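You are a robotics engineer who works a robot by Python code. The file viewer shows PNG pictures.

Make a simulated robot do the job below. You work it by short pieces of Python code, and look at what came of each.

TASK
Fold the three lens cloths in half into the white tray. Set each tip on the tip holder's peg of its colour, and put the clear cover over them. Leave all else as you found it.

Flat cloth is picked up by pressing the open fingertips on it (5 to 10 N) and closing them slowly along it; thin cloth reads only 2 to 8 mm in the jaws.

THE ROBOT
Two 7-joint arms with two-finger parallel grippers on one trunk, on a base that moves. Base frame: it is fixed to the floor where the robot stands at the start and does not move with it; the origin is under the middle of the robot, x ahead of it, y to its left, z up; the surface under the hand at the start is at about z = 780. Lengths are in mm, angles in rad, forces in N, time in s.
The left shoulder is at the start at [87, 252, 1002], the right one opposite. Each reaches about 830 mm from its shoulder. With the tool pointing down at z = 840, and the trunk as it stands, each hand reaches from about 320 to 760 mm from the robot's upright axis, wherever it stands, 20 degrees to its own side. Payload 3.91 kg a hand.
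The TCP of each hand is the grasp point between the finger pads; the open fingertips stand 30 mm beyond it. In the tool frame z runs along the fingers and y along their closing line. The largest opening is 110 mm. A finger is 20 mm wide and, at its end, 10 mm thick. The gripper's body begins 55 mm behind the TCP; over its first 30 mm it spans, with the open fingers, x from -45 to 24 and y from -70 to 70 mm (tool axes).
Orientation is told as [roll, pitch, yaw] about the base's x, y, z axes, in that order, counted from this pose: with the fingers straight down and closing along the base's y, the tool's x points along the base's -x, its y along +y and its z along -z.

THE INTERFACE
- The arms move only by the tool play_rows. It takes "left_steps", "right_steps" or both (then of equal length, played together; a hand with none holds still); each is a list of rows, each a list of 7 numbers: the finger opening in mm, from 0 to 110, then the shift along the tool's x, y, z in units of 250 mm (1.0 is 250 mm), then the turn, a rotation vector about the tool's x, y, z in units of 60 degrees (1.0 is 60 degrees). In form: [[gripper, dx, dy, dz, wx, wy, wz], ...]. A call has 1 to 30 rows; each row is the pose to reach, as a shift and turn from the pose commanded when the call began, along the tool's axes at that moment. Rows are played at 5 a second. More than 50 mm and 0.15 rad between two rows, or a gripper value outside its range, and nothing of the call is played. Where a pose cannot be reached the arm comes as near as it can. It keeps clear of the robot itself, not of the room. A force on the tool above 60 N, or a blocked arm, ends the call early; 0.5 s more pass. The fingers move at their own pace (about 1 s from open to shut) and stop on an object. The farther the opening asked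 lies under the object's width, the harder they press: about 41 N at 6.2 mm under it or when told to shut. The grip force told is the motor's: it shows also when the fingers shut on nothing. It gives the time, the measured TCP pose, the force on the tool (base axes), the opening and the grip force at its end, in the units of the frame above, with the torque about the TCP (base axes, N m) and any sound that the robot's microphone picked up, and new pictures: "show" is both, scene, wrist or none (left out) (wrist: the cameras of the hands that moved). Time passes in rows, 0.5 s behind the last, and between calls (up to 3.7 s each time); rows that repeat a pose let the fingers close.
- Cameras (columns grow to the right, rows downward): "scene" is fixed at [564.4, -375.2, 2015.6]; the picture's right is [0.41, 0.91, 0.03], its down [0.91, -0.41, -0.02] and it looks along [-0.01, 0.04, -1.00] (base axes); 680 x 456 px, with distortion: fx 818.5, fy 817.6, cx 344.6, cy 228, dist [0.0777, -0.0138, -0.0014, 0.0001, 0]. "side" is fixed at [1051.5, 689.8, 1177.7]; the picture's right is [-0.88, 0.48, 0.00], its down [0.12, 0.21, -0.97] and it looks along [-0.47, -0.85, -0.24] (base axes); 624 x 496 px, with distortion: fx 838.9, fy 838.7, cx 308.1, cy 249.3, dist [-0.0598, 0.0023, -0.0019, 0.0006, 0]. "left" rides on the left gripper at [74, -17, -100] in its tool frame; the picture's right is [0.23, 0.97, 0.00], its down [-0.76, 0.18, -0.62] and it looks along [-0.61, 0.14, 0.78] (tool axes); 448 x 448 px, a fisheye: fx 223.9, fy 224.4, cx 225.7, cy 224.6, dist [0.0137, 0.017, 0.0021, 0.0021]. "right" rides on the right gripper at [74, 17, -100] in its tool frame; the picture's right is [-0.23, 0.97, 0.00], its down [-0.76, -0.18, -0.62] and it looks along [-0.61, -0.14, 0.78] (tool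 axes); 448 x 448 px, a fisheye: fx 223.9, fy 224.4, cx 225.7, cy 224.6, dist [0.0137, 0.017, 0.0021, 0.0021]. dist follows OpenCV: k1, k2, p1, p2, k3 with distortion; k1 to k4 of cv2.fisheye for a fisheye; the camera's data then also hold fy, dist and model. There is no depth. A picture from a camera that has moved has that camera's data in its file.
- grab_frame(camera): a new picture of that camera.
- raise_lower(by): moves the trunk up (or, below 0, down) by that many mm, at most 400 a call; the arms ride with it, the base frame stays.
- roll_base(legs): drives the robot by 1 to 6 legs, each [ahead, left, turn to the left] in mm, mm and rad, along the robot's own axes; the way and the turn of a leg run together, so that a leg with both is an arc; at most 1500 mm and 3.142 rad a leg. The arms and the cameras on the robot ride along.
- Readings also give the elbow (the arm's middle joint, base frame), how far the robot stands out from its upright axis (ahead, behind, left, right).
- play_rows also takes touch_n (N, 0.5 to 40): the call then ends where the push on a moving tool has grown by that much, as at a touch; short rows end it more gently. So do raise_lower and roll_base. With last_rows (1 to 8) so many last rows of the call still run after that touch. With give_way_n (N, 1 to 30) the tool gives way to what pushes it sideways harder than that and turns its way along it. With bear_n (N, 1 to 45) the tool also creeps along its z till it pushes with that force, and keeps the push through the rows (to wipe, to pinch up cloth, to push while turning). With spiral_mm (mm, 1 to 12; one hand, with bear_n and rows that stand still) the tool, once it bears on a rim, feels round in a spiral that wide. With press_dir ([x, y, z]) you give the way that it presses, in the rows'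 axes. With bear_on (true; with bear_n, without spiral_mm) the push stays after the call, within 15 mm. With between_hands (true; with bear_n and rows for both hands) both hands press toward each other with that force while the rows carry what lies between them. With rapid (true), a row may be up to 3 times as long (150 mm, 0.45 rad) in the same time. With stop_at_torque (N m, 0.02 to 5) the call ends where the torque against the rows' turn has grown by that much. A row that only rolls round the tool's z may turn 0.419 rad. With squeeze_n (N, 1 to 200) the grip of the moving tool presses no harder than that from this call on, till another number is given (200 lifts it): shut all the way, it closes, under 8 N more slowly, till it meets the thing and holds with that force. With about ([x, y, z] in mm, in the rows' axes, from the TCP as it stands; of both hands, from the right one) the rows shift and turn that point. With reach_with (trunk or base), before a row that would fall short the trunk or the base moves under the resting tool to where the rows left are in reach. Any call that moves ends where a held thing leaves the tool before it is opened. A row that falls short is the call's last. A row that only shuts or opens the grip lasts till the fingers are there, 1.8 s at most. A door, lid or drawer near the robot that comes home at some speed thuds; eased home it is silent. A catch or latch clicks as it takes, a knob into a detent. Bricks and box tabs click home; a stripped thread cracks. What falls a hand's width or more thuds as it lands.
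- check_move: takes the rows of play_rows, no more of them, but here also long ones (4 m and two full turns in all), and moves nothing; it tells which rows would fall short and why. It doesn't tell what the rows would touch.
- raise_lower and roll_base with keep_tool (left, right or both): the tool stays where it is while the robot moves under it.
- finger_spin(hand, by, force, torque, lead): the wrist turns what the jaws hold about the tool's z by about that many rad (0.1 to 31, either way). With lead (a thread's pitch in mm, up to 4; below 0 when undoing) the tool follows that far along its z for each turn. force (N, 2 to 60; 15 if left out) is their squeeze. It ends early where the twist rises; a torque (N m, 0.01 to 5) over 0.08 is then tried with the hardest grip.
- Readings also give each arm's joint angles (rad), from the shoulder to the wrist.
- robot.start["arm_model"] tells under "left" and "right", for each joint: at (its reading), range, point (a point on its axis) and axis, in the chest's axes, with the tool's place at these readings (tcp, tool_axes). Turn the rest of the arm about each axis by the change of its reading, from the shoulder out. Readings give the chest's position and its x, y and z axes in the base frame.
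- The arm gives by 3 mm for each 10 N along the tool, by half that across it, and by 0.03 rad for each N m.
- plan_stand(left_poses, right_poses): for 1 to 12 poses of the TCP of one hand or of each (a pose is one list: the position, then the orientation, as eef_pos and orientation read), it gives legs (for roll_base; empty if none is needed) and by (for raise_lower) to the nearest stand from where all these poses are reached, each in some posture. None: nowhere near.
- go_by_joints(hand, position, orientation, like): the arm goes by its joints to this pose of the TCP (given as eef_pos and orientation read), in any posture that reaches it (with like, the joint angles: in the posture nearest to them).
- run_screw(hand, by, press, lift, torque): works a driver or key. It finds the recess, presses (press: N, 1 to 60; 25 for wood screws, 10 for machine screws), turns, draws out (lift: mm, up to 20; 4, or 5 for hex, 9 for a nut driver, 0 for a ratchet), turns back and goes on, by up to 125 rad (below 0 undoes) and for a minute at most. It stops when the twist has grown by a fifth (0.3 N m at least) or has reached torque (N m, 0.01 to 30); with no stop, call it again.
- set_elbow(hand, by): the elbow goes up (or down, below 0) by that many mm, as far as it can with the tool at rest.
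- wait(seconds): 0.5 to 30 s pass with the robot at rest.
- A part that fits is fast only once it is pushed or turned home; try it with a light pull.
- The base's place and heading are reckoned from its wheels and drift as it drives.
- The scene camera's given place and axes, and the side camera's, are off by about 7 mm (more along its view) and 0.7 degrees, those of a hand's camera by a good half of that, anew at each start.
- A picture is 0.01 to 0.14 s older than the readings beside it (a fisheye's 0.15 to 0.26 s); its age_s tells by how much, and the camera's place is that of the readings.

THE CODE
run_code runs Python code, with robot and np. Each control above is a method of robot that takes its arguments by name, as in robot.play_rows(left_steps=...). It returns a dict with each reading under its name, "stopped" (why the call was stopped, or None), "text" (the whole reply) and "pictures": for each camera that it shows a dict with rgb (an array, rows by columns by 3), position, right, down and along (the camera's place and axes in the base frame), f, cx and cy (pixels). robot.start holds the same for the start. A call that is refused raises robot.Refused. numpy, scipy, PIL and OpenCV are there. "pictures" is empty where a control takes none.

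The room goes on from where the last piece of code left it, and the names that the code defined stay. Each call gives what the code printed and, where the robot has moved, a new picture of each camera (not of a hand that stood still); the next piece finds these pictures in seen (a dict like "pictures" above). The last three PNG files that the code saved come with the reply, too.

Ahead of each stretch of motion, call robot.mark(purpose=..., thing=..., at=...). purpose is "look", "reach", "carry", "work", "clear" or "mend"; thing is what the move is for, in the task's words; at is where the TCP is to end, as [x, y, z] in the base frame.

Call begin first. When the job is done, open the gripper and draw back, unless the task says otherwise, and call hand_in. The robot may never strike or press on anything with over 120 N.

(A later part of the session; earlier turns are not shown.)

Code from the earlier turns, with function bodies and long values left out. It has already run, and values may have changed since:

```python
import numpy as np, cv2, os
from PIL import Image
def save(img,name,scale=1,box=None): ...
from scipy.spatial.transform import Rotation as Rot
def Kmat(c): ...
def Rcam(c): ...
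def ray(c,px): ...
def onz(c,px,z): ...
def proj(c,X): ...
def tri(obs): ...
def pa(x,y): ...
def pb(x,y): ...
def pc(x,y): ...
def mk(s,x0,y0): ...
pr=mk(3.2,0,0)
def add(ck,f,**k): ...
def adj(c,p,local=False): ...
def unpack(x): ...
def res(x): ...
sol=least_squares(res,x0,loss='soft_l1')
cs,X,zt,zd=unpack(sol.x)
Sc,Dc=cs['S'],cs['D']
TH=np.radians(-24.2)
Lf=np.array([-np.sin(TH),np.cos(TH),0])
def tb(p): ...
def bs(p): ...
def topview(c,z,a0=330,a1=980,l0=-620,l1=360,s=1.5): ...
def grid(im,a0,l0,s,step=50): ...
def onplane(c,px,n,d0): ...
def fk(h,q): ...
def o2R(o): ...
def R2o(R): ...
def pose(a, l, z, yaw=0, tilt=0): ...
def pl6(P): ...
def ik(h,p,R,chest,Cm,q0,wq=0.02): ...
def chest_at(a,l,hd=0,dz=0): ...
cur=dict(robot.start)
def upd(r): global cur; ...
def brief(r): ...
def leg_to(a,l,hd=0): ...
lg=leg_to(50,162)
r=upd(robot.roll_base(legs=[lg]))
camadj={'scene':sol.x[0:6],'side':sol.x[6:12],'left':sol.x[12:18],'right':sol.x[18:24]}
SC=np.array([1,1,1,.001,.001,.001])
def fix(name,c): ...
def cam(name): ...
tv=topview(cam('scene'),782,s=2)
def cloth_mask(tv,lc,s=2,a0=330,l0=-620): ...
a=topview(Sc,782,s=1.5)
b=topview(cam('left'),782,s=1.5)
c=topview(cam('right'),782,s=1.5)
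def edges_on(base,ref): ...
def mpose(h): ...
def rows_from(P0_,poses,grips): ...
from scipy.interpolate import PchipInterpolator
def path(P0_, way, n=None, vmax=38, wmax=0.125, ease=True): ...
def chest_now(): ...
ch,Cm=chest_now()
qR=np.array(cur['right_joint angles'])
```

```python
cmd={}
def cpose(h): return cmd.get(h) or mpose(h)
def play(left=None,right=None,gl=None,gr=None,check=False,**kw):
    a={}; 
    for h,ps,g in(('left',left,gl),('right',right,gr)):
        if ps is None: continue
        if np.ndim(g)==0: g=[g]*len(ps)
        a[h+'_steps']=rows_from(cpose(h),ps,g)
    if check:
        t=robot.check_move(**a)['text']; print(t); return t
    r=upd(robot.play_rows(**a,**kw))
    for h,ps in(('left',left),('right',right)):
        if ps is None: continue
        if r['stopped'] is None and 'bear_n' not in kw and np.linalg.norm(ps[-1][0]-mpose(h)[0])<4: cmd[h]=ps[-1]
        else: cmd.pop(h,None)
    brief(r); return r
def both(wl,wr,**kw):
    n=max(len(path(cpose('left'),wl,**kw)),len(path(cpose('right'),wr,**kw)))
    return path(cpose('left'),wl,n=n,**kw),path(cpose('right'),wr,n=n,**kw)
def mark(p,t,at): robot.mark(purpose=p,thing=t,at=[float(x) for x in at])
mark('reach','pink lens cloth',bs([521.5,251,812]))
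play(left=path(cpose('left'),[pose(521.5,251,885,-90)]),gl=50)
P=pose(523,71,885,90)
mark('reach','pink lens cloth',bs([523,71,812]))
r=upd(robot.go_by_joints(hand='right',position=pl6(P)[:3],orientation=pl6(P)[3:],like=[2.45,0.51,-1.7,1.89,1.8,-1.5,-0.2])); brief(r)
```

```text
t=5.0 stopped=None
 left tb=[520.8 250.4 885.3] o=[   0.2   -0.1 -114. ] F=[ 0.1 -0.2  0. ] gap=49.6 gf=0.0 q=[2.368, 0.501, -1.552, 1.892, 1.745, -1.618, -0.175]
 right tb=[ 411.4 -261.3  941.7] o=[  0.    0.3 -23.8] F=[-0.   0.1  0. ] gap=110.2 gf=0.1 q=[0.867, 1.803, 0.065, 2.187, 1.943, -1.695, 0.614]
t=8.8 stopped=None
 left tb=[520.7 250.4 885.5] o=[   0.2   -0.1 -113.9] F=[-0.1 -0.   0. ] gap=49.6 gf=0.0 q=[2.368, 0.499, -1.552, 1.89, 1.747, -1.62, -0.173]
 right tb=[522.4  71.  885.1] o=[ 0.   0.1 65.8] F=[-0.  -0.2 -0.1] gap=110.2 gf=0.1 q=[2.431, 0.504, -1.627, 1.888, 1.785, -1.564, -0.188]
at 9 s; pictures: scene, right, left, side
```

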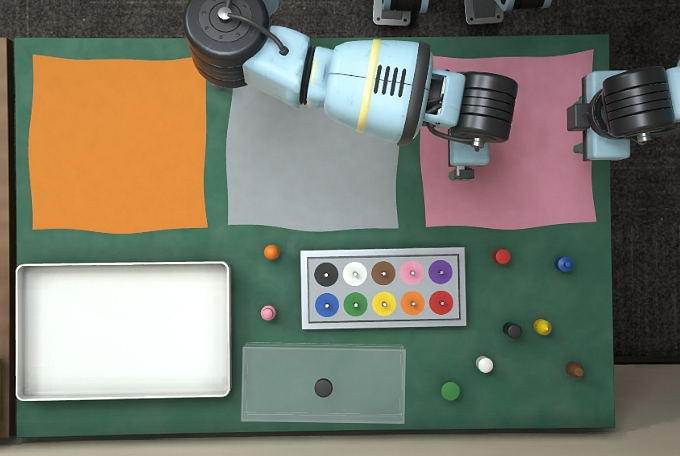

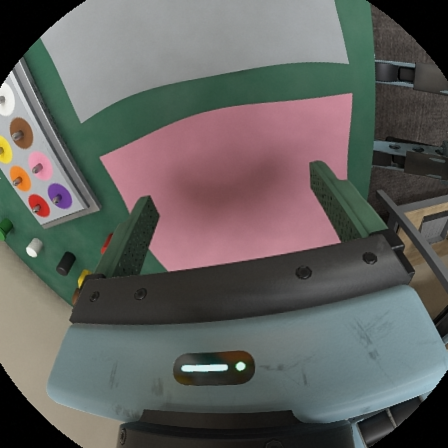

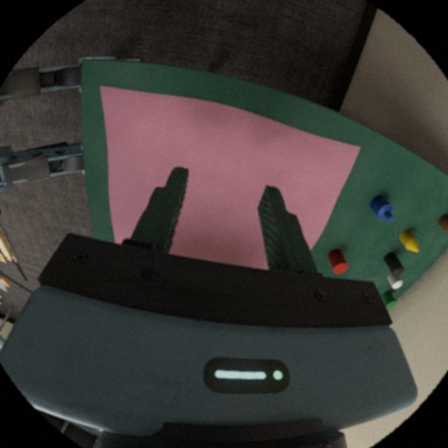

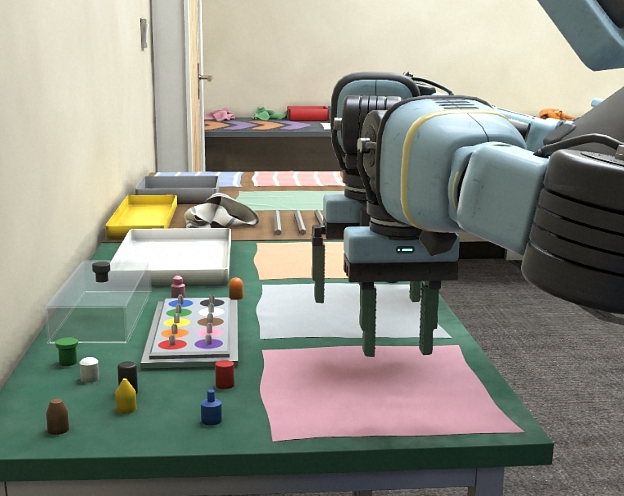

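```python
log=[]
def keep(tag):
    log.append((tag,{k:dict(v) for k,v in seen.items()},dict(cur)))
keep('hover pink')
ref=topview(cam('scene'),782,330,800,-100,360,1.5)
ref0=topview(Sc,782,330,800,-100,360,1.5)
ims=[edges_on(grid(topview(cam(h),782,330,800,-100,360,1.5),330,-100,1.5),ref0) for h in('right','left')]
Image.fromarray(np.hstack(ims)).save('a.png')
for h in('left','right'): print(h,cur[h+'_elbow'])
# finger tips of the model in the side view
im=cv2.resize(seen['side']['rgb'],None,fx=3,fy=3,interpolation=cv2.INTER_CUBIC)
for h in('left','right'):
    p,R=mpose(h); g=cur[h+'_finger_gap']/2
    for sy in(-1,1):
        for x in(-10,10):
            for y in (g,g+10):
                u=(proj(cam('side'),p+R@[x,sy*y,30])+.5)*3-.5; cv2.circle(im,(int(u[0]),int(u[1])),2,(255,0,0),-1)
Image.fromarray(im[700:1150,850:1450]).resize((1200,900)).save('b.png')
```

```text
left [623.2, 320.0, 1055.0]
right [305.0, -383.8, 1071.0]
at 9 s; pictures: a.png, b.png
```

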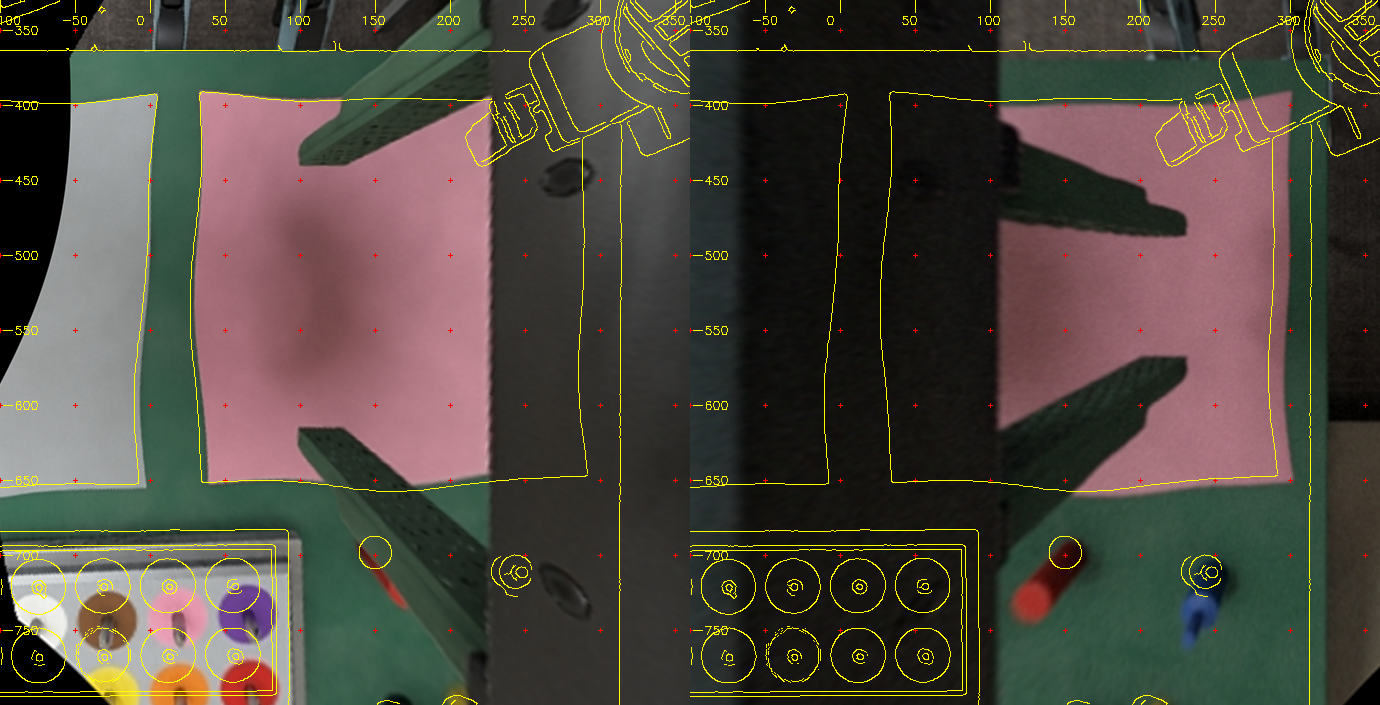

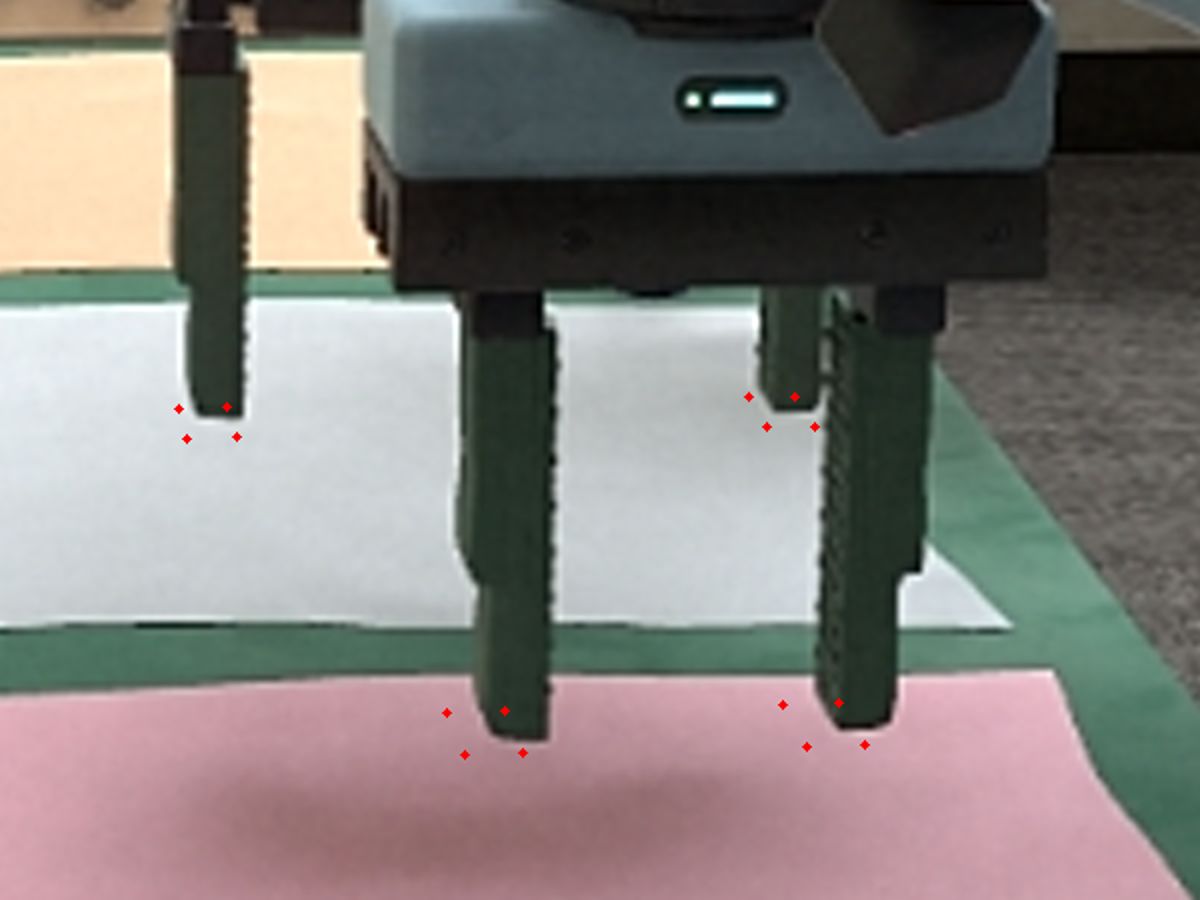

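```python
mark('reach','pink lens cloth',bs([524,166,811]))
l_,r_=both([pose(525,257,816,-90)],[pose(524,74,816,90)],vmax=25)
play(l_,r_,50,50)
def still(n): return [cpose('left')]*n,[cpose('right')]*n
r=play(*still(5),50,50,bear_n=7); print(r['text'])
```

```text
t=10.1 stopped=None
 left tb=[524.  256.4 816.3] o=[   0.2    0.  -114. ] F=[-0.1 -0.1  0.2] gap=49.6 gf=0.1 q=[2.248, 0.52, -1.623, 1.915, 1.604, -1.531, -0.176]
 right tb=[524.3  74.6 816.1] o=[ 0.   0.1 65.8] F=[-0.1  0.1  0. ] gap=50.0 gf=0.1 q=[2.32, 0.492, -1.709, 1.902, 1.651, -1.464, -0.169]
t=11.4 stopped=None
 left tb=[523.7 256.3 810.7] o=[   0.4    0.  -113.9] F=[-0.8  1.3  9.1] gap=49.6 gf=0.0 q=[2.236, 0.518, -1.628, 1.913, 1.59, -1.524, -0.176]
 right tb=[524.1  74.5 808.8] o=[ 0.2  0.1 65.8] F=[ 1.  -1.1  6.2] gap=50.0 gf=0.1 q=[2.304, 0.49, -1.712, 1.897, 1.639, -1.457, -0.173]
time_s: 11.4
left_eef_pos: [582.7, 19.1, 810.7]
left_orientation: [0.007, 0.0, -1.988]
left_force: [-0.2, 1.5, 9.1]
left_mean force: [0.13, 0.41, 3.82]
left_ft_torque: [0.06, -0.07, 0.0]
left_finger_gap: 49.6
left_grasp_force: 0.0
left_joint angles: [2.236, 0.518, -1.628, 1.913, 1.59, -1.524, -0.176]
left_elbow: [627.1, 323.9, 1014.2]
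right_eef_pos: [508.6, -146.9, 808.8]
right_orientation: [0.004, 0.002, 1.149]
right_force: [0.5, -1.4, 6.2]
right_mean force: [-0.35, -0.29, 3.31]
right_ft_torque: [0.03, 0.14, 0.04]
right_finger_gap: 50.0
right_grasp_force: 0.1
right_joint angles: [2.304, 0.49, -1.712, 1.897, 1.639, -1.457, -0.173]
right_elbow: [313.9, -384.1, 1031.9]
left joints allow a turn about the tool's z of: [2.793, -3.142]
right joints allow a turn about the tool's z of: [3.142, -2.793]
trunk travel left (down, up): [-261.0, 253.0]
robot x, y, heading: [109.5, 123.9, -0.418]
stands out: [530.0, 320.0, 450.0, 450.0]
chest position: [174.7, 97.3, 1013.9]
chest axes: [[0.7432, -0.3307, -0.5817], [0.4065, 0.9136, 0.0], [0.5314, -0.2365, 0.8134]]
at 11 s; pictures: scene, right, left, side
```

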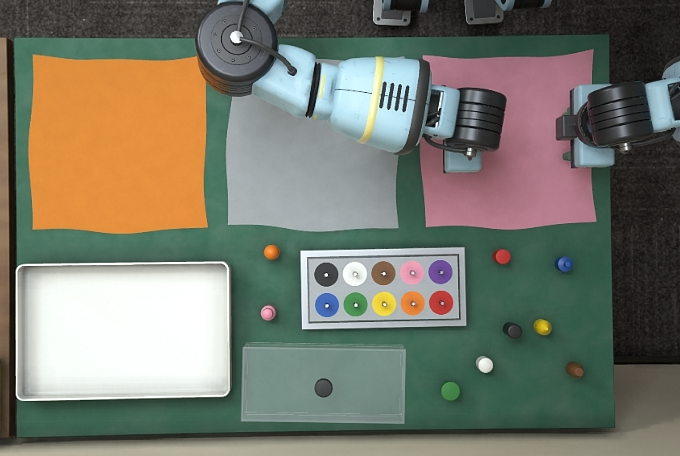

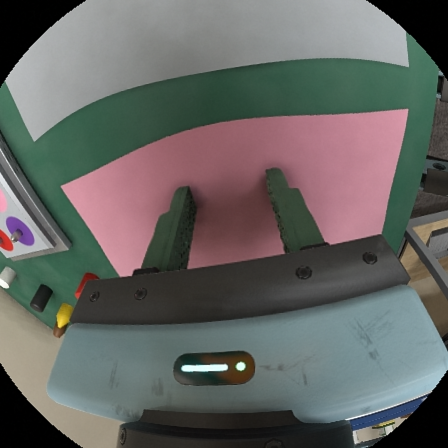

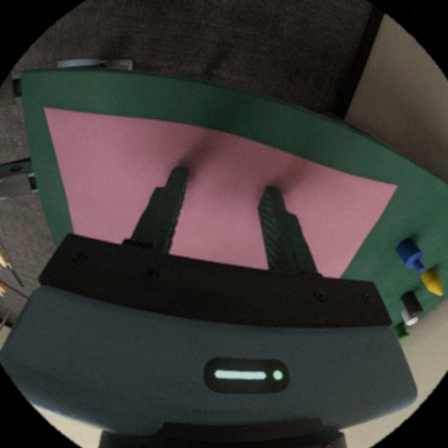

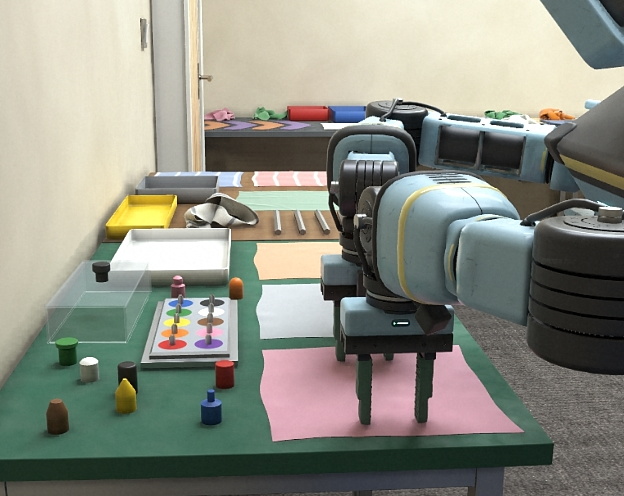

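```python
keep('press pink')
mark('work','pink lens cloth',bs([524,166,810]))
g=[45,40,35,30,25,20,15,10,5,0,0]
r=play(*still(len(g)),g,g,bear_n=7)
```

```text
t=15.6 stopped=stopped in row 9 (right hand): the held thing left the tool; the commanded pose is now the measured one
 left tb=[524.6 255.6 810.8] o=[   0.2    0.  -114. ] F=[-0.1 -0.3  0.4] gap=5.8 gf=0.2 q=[2.234, 0.518, -1.623, 1.911, 1.59, -1.527, -0.178]
 right tb=[524.3  74.7 809.1] o=[ 0.1 -0.2 66.1] F=[-0.2  0.2  0.2] gap=5.4 gf=0.5 q=[2.3, 0.496, -1.707, 1.902, 1.635, -1.456, -0.175]
at 16 s; pictures: scene, right, left, side
```

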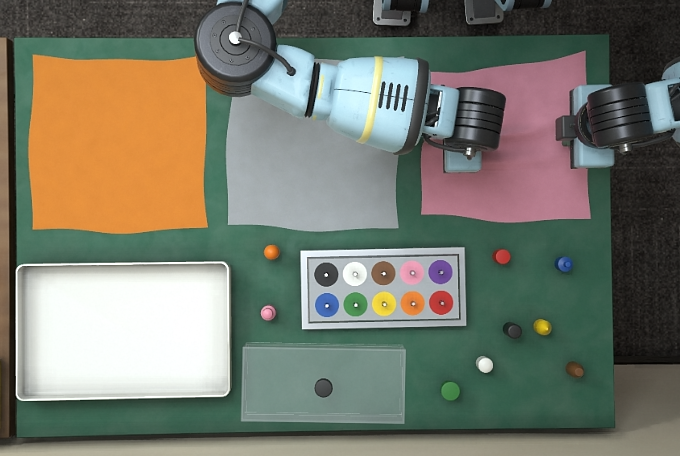

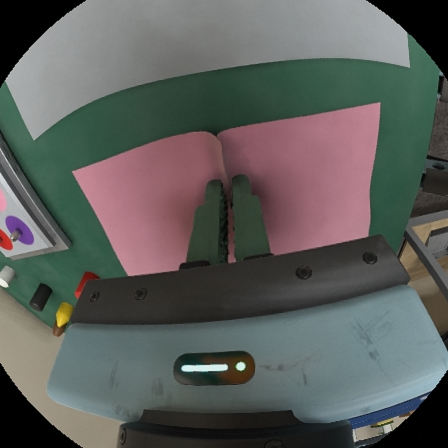

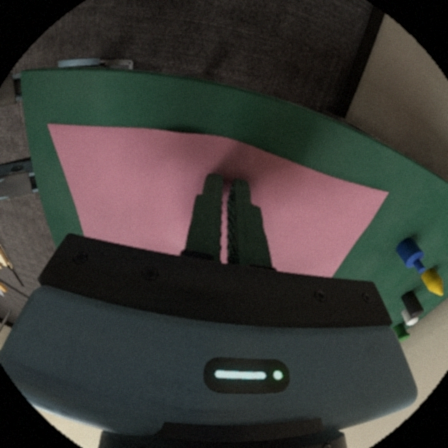

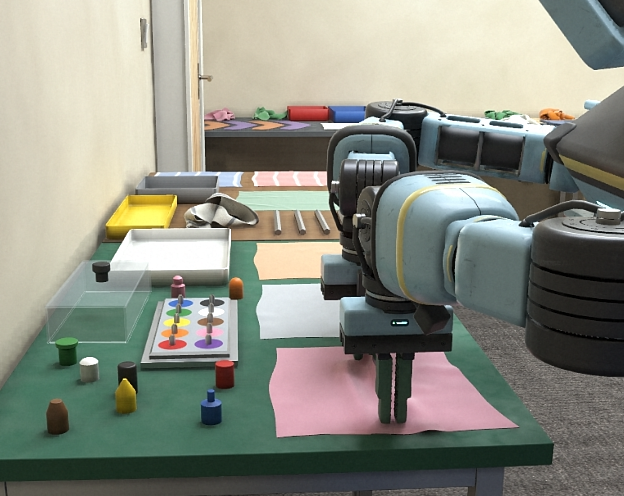

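```python
keep('pinch pink')
def gam(im,g=0.6): return (255*(im/255.)**g).astype(np.uint8)
a=cv2.resize(seen['right']['rgb'][100:280,140:320],None,fx=4,fy=4,interpolation=cv2.INTER_CUBIC)
b=cv2.resize(seen['left']['rgb'][100:280,140:320],None,fx=4,fy=4,interpolation=cv2.INTER_CUBIC)
Image.fromarray(np.hstack([gam(a,.8),gam(b)])).save('a.png')
save(seen['side']['rgb'],'b.png',5,(260,330,540,450))
Image.fromarray(edges_on(grid(topview(cam('scene'),782,330,800,-100,360,2),330,-100,2),topview(Sc,782,330,800,-100,360,2))).save('c.png')
```

```text
at 16 s; pictures: a.png, b.png, c.png
```

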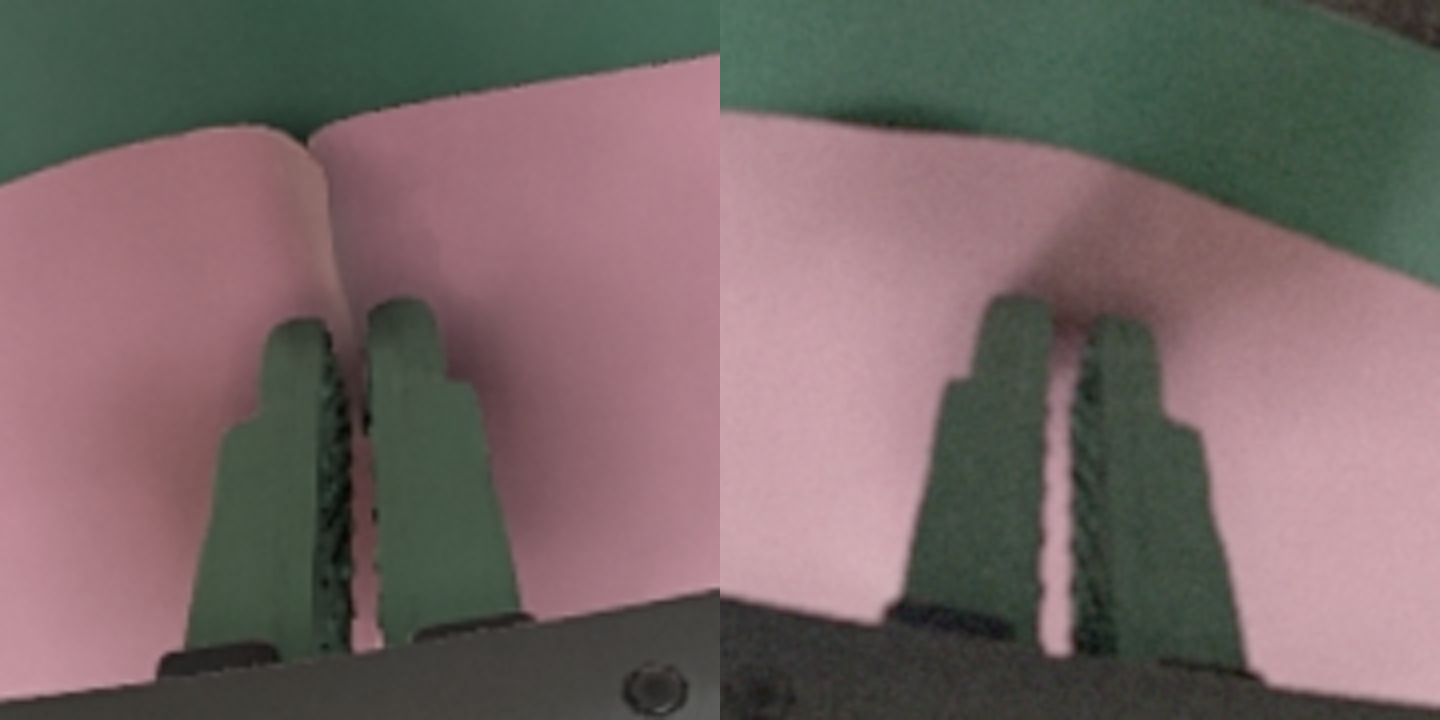

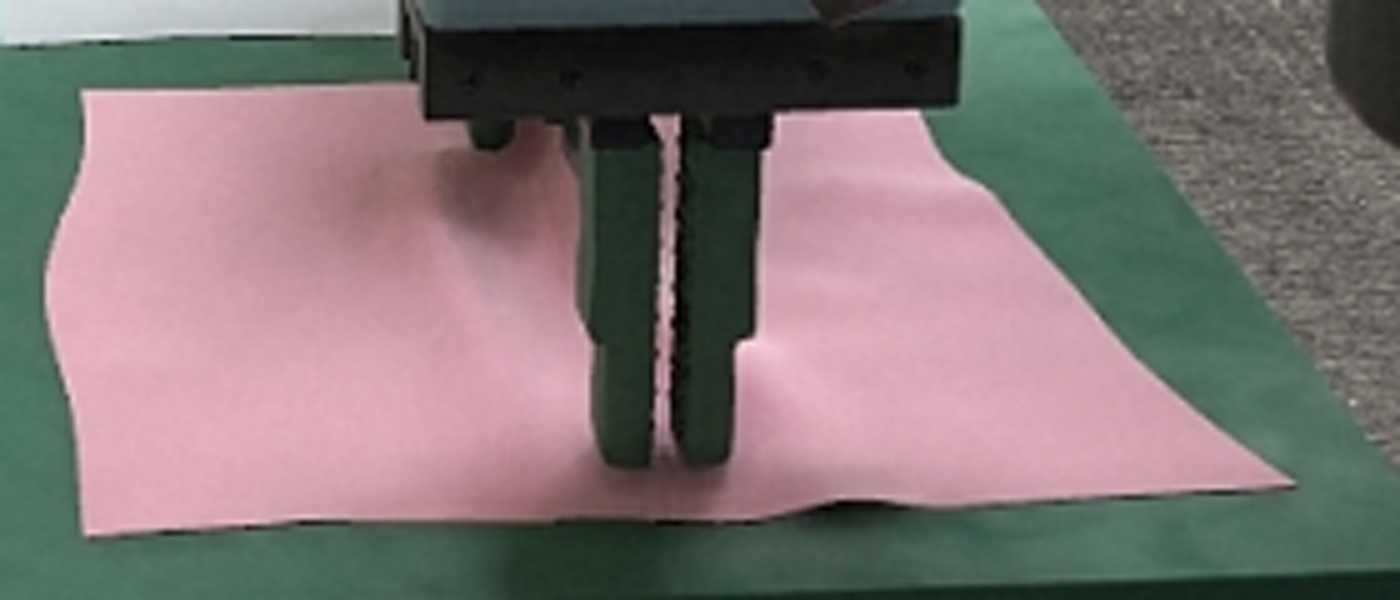

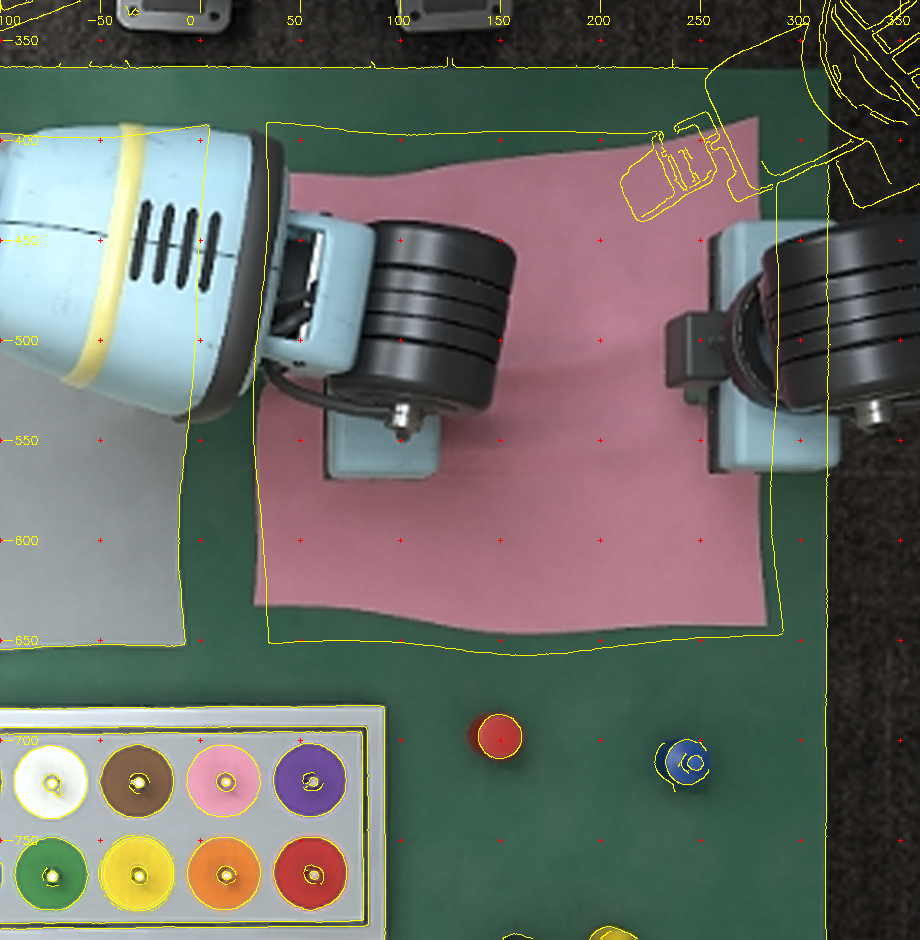

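```python
mark('mend','pink lens cloth',bs([524,256,810]))
pR=cpose('right')
r=play([pose(524.5,256,817,-90),pose(524.5,256,817,-90),pose(524.5,256,816,-90),pose(524.5,256,813,-90)],[pR]*4,[6,60,60,60],0)
r=play(left=[cpose('left')]*5,gl=60,bear_n=9); print(r['left_ft_torque'],r['left_force'],r['left_mean force'])
```

```text
t=17.2 stopped=None
 left tb=[524.3 256.  812.2] o=[  -0.3    0.  -114. ] F=[ 0.  -0.1  0. ] gap=60.2 gf=0.0 q=[2.232, 0.517, -1.618, 1.908, 1.599, -1.534, -0.182]
 right tb=[524.1  74.7 808.8] o=[ 0.1 -0.2 66.1] F=[-0.2 -0.2  2.1] gap=2.0 gf=26.8 q=[2.3, 0.496, -1.707, 1.904, 1.635, -1.456, -0.173]
t=18.4 stopped=None
 left tb=[524.9 255.8 810.7] o=[   0.2    0.1 -113.9] F=[-1.7  1.2  9. ] gap=60.2 gf=0.1 q=[2.229, 0.517, -1.62, 1.908, 1.587, -1.532, -0.178]
 right tb=[523.8  74.7 808.8] o=[ 0.  -0.2 66.1] F=[ 0.9 -0.   1.6] gap=2.0 gf=27.7 q=[2.3, 0.496, -1.709, 1.902, 1.634, -1.456, -0.175]
[-0.01, -0.26, 0.05] [-1.1, 1.8, 9.0] [-0.96, 1.35, 7.53]
at 18 s; pictures: scene, right, left, side
```

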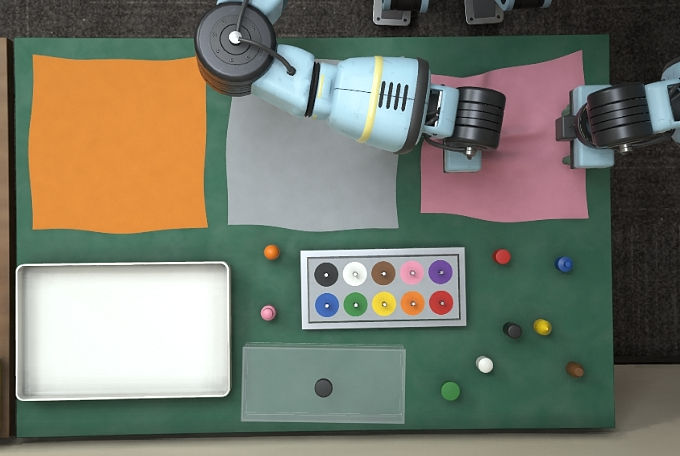

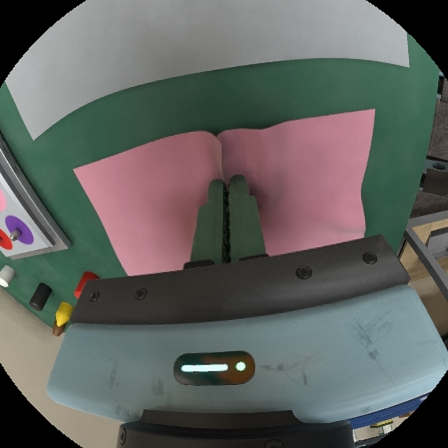

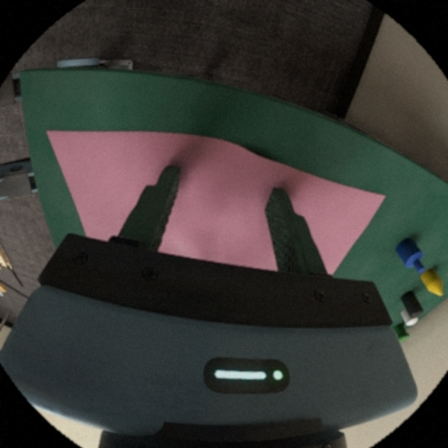

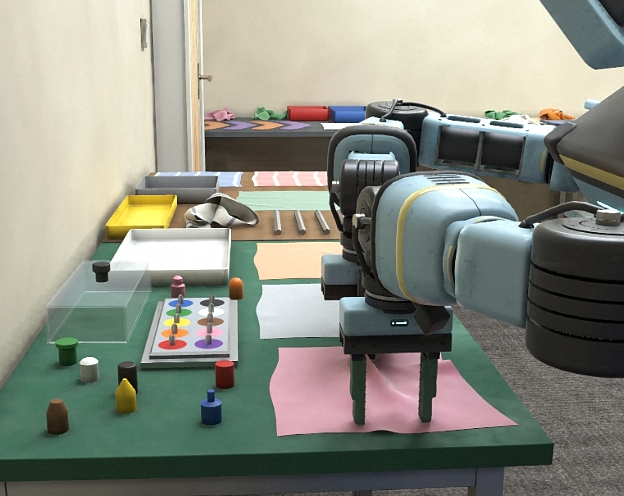

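```python
def cop(h,r=None):
    r=r or cur
    F=tb(r[h+'_force']); T=tb(r[h+'_ft_torque'])
    if abs(F[2])<1.5: return None
    return np.round([1000*(-.03*F[0]-T[1])/F[2],1000*(T[0]-.03*F[1])/F[2],F[2]],1)
def tilted(P,deg): return P[0],Rot.from_rotvec(-Lf*np.radians(deg)).as_matrix()@P[1]
r=play(left=[tilted(cpose('left'),0.7)]*3,gl=60,bear_n=9); print(cop('left'))
```

```text
t=19.1 stopped=None
 left tb=[524.8 255.8 810.7] o=[   0.4    0.2 -113.9] F=[-0.7  1.   8.7] gap=60.2 gf=0.1 q=[2.231, 0.517, -1.621, 1.911, 1.585, -1.532, -0.176]
 right tb=[523.9  74.7 808.8] o=[ 0.  -0.2 66.1] F=[ 0.5 -0.1  1.7] gap=2.0 gf=27.7 q=[2.3, 0.496, -1.709, 1.904, 1.634, -1.456, -0.175]
[6.5 9.7 8.7]
at 19 s; pictures: scene, side
```

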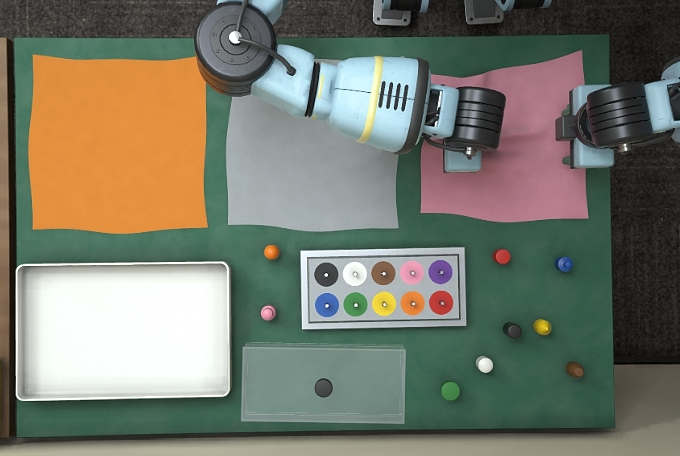

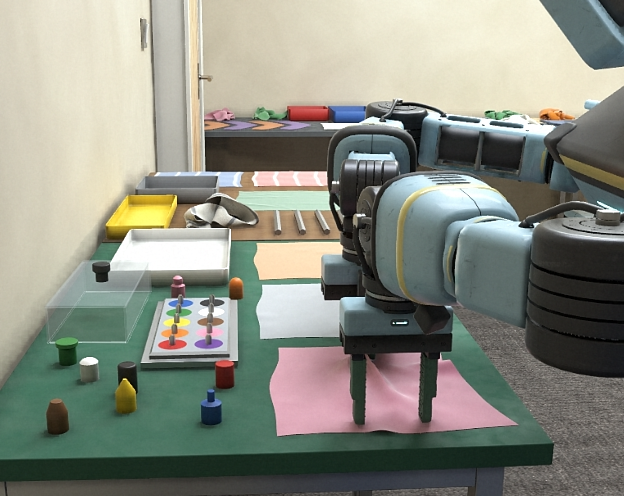

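```python
mark('work','pink lens cloth',bs([524,256,810]))
g=[53,46,39,32]
r=play(left=[cpose('left')]*len(g),gl=g); print(cop('left')); cmd.pop('left',None)
```

```text
t=20.8 stopped=None
 left tb=[525.2 255.9 810.7] o=[   0.6    0.1 -114. ] F=[1.5 1.1 8.7] gap=30.9 gf=0.1 q=[2.229, 0.517, -1.62, 1.913, 1.581, -1.531, -0.178]
 right tb=[523.9  74.7 808.8] o=[ 0.1 -0.2 66.1] F=[ 0.2 -0.1  1.8] gap=2.0 gf=26.9 q=[2.3, 0.496, -1.707, 1.904, 1.635, -1.456, -0.175]
[-9.8  6.7  8.7]
at 21 s; pictures: scene, left, side
```

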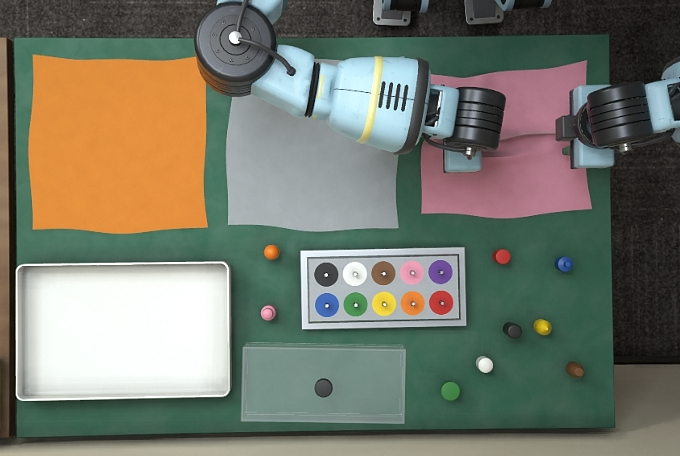

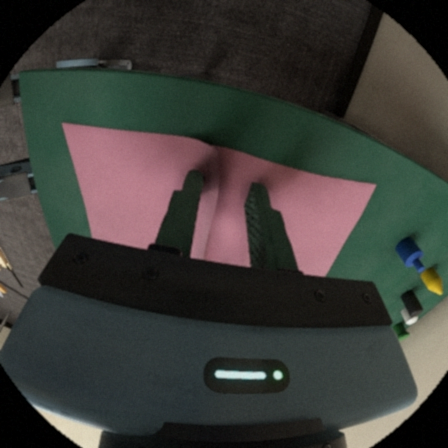

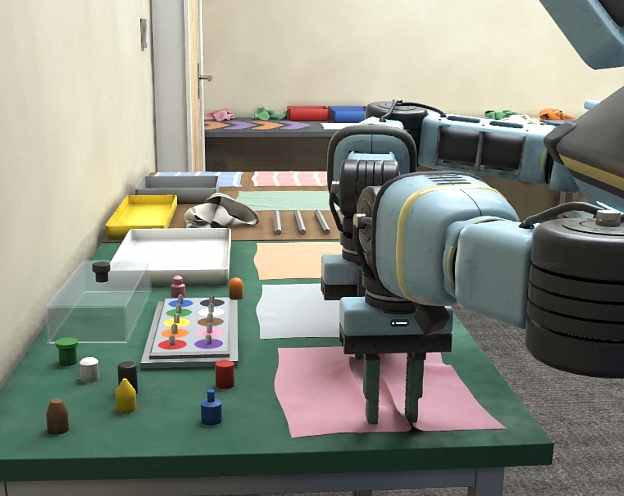

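```python
g=[25,18,12,0,0]
r=play(left=[cpose('left')]*len(g),gl=g); print(cop('left')); cmd.pop('left',None)
Image.fromarray(edges_on(grid(topview(fix('scene',robot.grab_frame(camera='scene')['pictures']['scene']),782,330,800,-100,360,2),330,-100,2),topview(Sc,782,330,800,-100,360,2))).save('c.png')
```

```text
t=23.1 stopped=None
 left tb=[523.  255.5 810.6] o=[   0.5   -0.1 -114.3] F=[-4.6 -0.7  8.8] gap=2.0 gf=41.4 q=[2.227, 0.52, -1.616, 1.918, 1.581, -1.531, -0.176]
 right tb=[523.6  74.6 808.9] o=[ 0.  -0.2 66.1] F=[ 0.2 -0.   1.2] gap=2.0 gf=27.4 q=[2.3, 0.496, -1.709, 1.904, 1.634, -1.456, -0.173]
[-1.8  8.1  8.8]
at 23 s; pictures: scene, left, side, c.png
```

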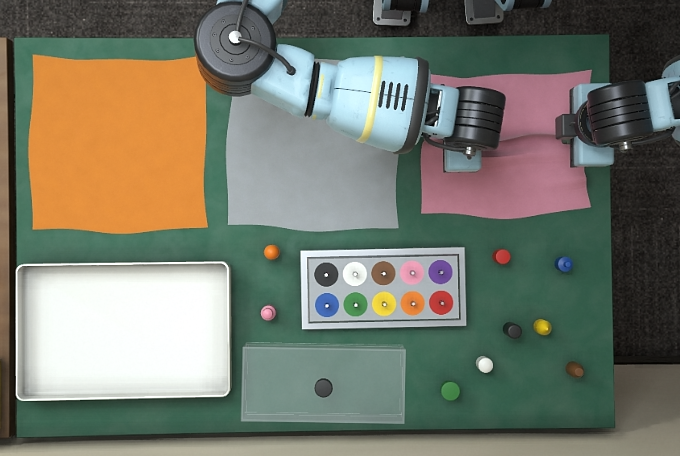

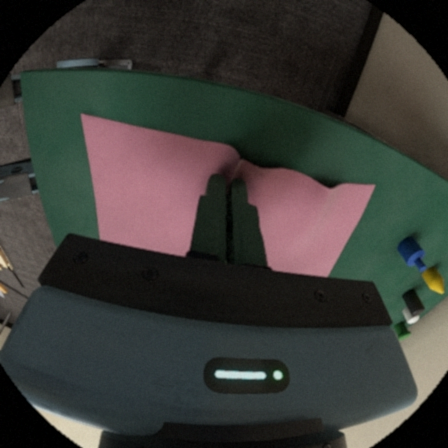

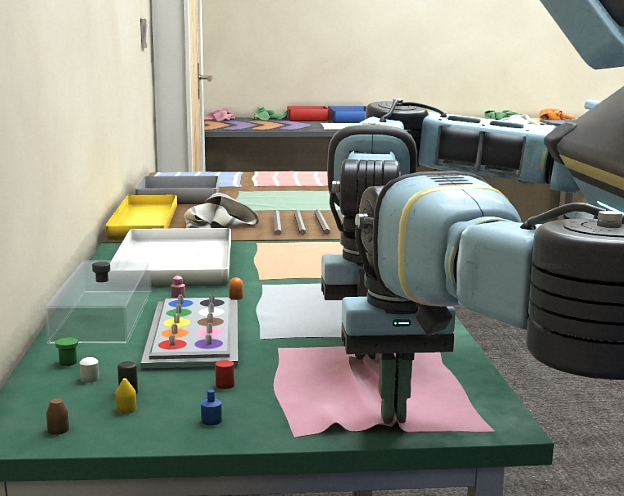

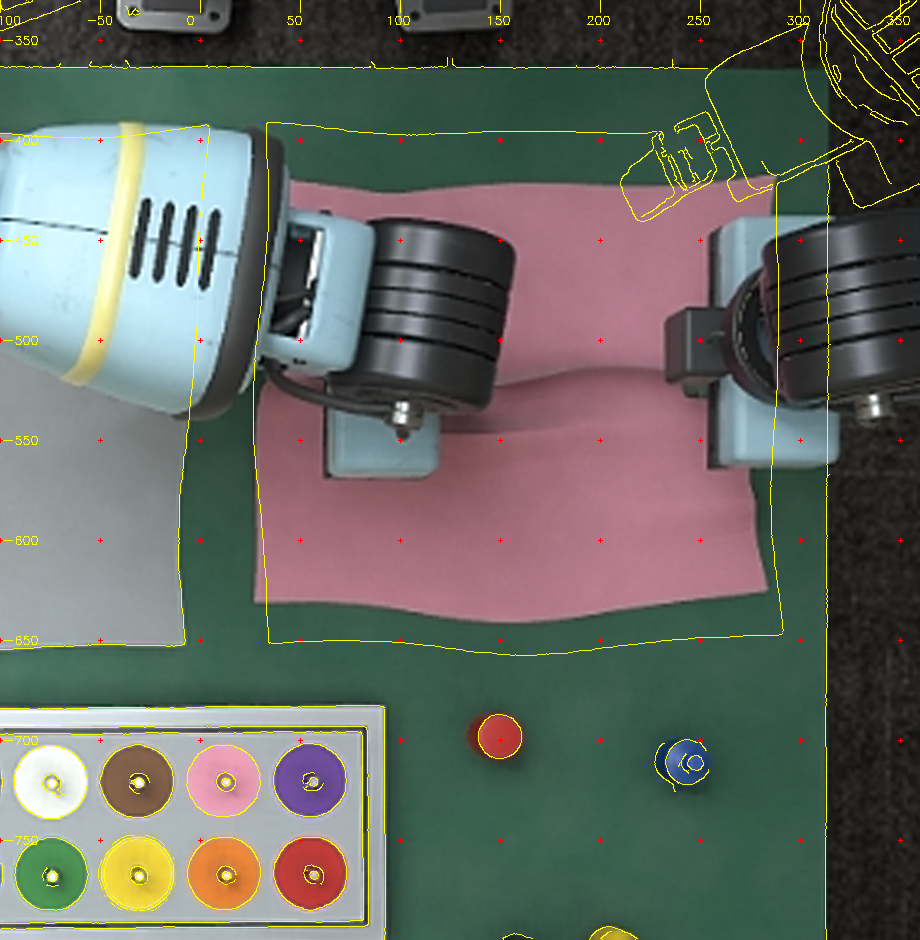

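```python
keep('pinch pink 2')
cmd.clear()
p,R=mpose('left'); cmd['left']=(p+bs([1.5,0,-2.6]),R)
mark('work','pink lens cloth',bs([570,165,1000]))
l_,r_=both([pose(525,255,900,-90),pose(540,255,960,-90),pose(590,255,1000,-90)],[pose(524,74.6,900,90),pose(540,74.6,960,90),pose(590,74.6,1000,90)],vmax=22)
print(len(l_))
t=play(l_,r_,0,0,check=True)
if 'every row' in t: r=play(l_,r_,0,0)
```

```text
12
every row is in reach
t=26.0 stopped=None
 left tb=[589.7 256.2 998.5] o=[   0.1   -0.1 -114.2] F=[-0.3 -0.1 -0.3] gap=1.7 gf=41.2 q=[2.499, 0.386, -1.445, 1.471, 1.838, -1.829, -0.435]
 right tb=[591.3  73.2 999.5] o=[ 0.1 -0.2 65.6] F=[-0.   0.3 -0.1] gap=2.0 gf=27.6 q=[2.553, 0.375, -1.524, 1.456, 1.892, -1.778, -0.442]
at 26 s; pictures: scene, right, left, side
```

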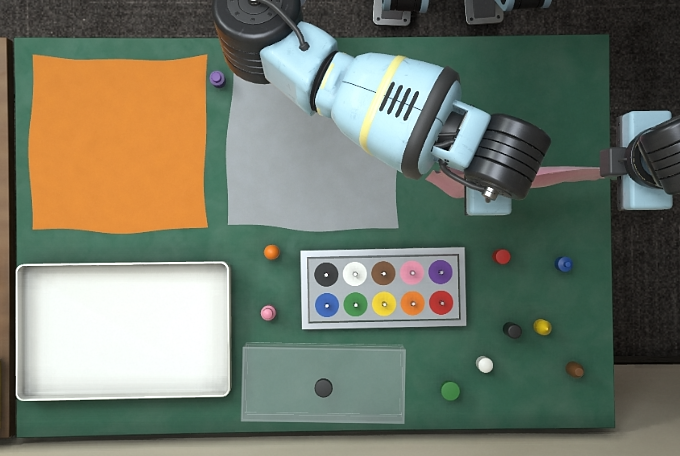

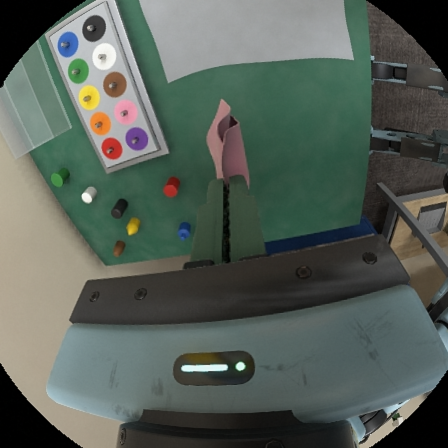

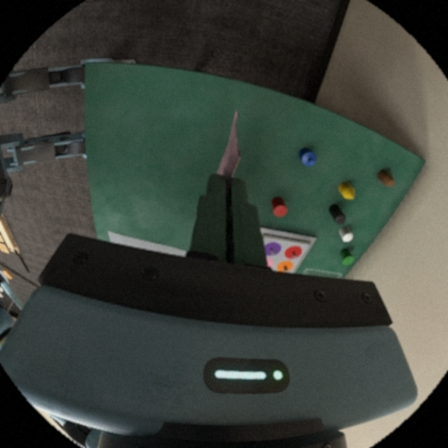

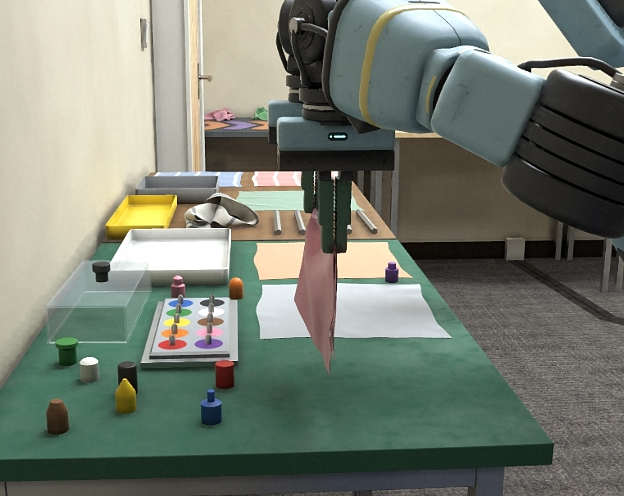

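```python
keep('hang pink')
save(gam(seen['side']['rgb'],.8),'a.png',5,(260,180,380,390))
a=cv2.resize(seen['right']['rgb'][80:200,170:290],None,fx=6,fy=6,interpolation=cv2.INTER_CUBIC)
b=cv2.resize(seen['left']['rgb'][80:200,170:290],None,fx=6,fy=6,interpolation=cv2.INTER_CUBIC)
Image.fromarray(np.hstack([gam(a,.8),gam(b)])).save('b.png')
print(tb(onplane(cam('side'),(330,374),Lf,288)),tb(onplane(cam('side'),(296,297),Lf,30)))
```

```text
[589.72 288.   851.21] [606.72  30.   851.2 ]
at 26 s; pictures: a.png, b.png
```

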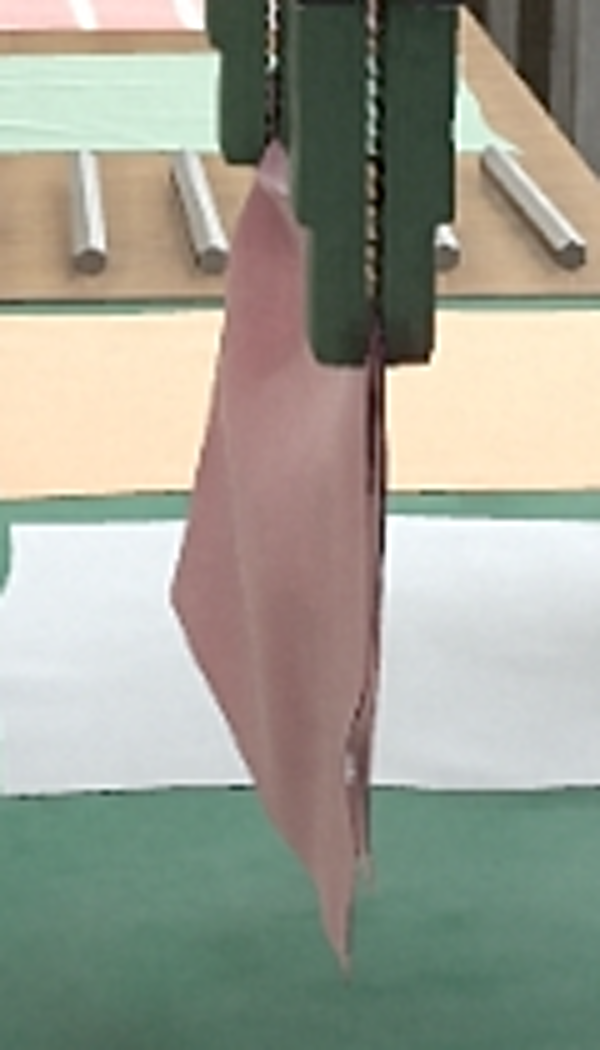

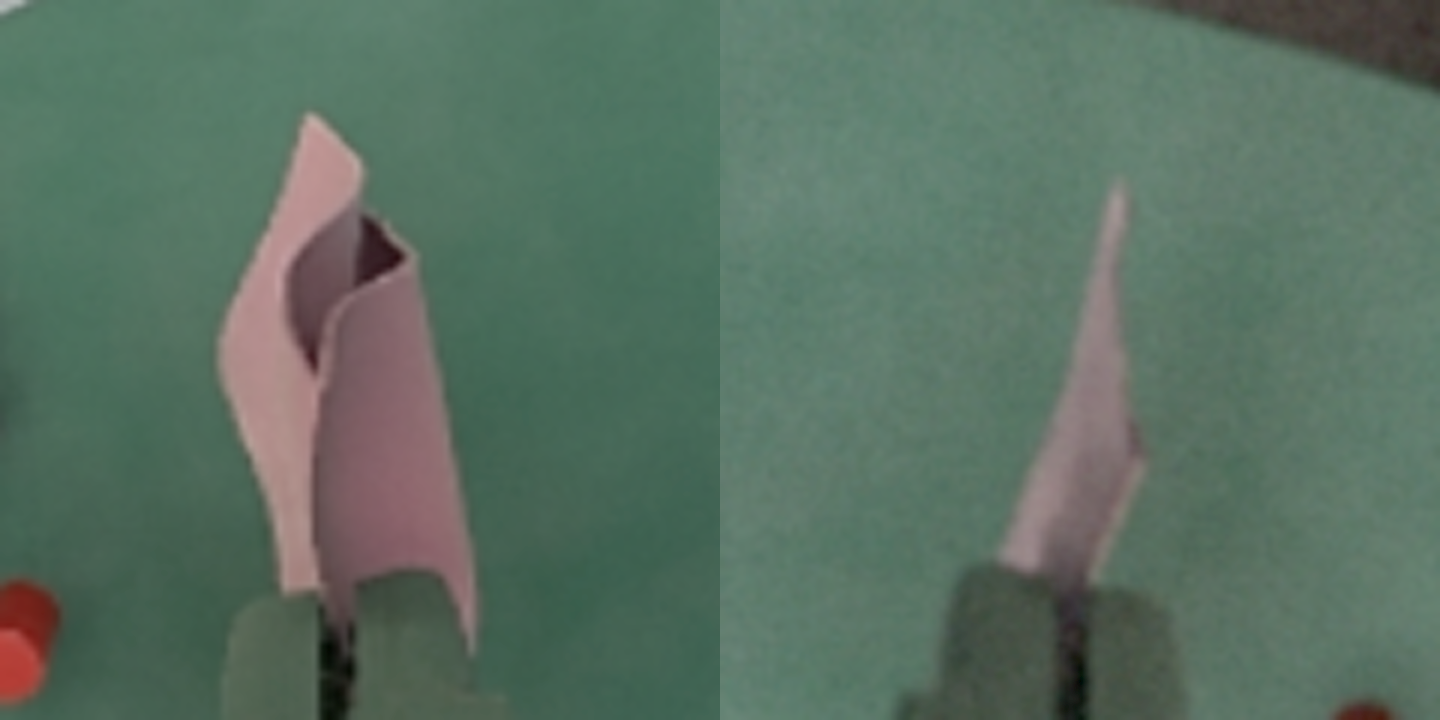

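```python
mark('carry','pink lens cloth',bs([745,-413,825]))
r=upd(robot.roll_base(legs=[leg_to(90,-413)])); cmd.clear(); brief(r); print(tb(list(r['robot x, y, heading'][:2])+[0]),r['robot x, y, heading'])
```

```text
t=33.0 stopped=None
 left tb=[ 633.5 -333.4  998.5] o=[   0.1   -0.1 -114.4] F=[ 0.   0.  -0.2] gap=1.7 gf=40.5 q=[2.499, 0.386, -1.445, 1.471, 1.836, -1.829, -0.435]
 right tb=[ 634.1 -515.9  999.4] o=[ 0.1 -0.2 65.4] F=[-0.1  0.4  0. ] gap=2.0 gf=27.6 q=[2.553, 0.375, -1.525, 1.456, 1.892, -1.778, -0.442]
[  90.53 -423.18    0.  ] [-90.9, -423.1, -0.422]
at 33 s; pictures: scene, right, left, side
```

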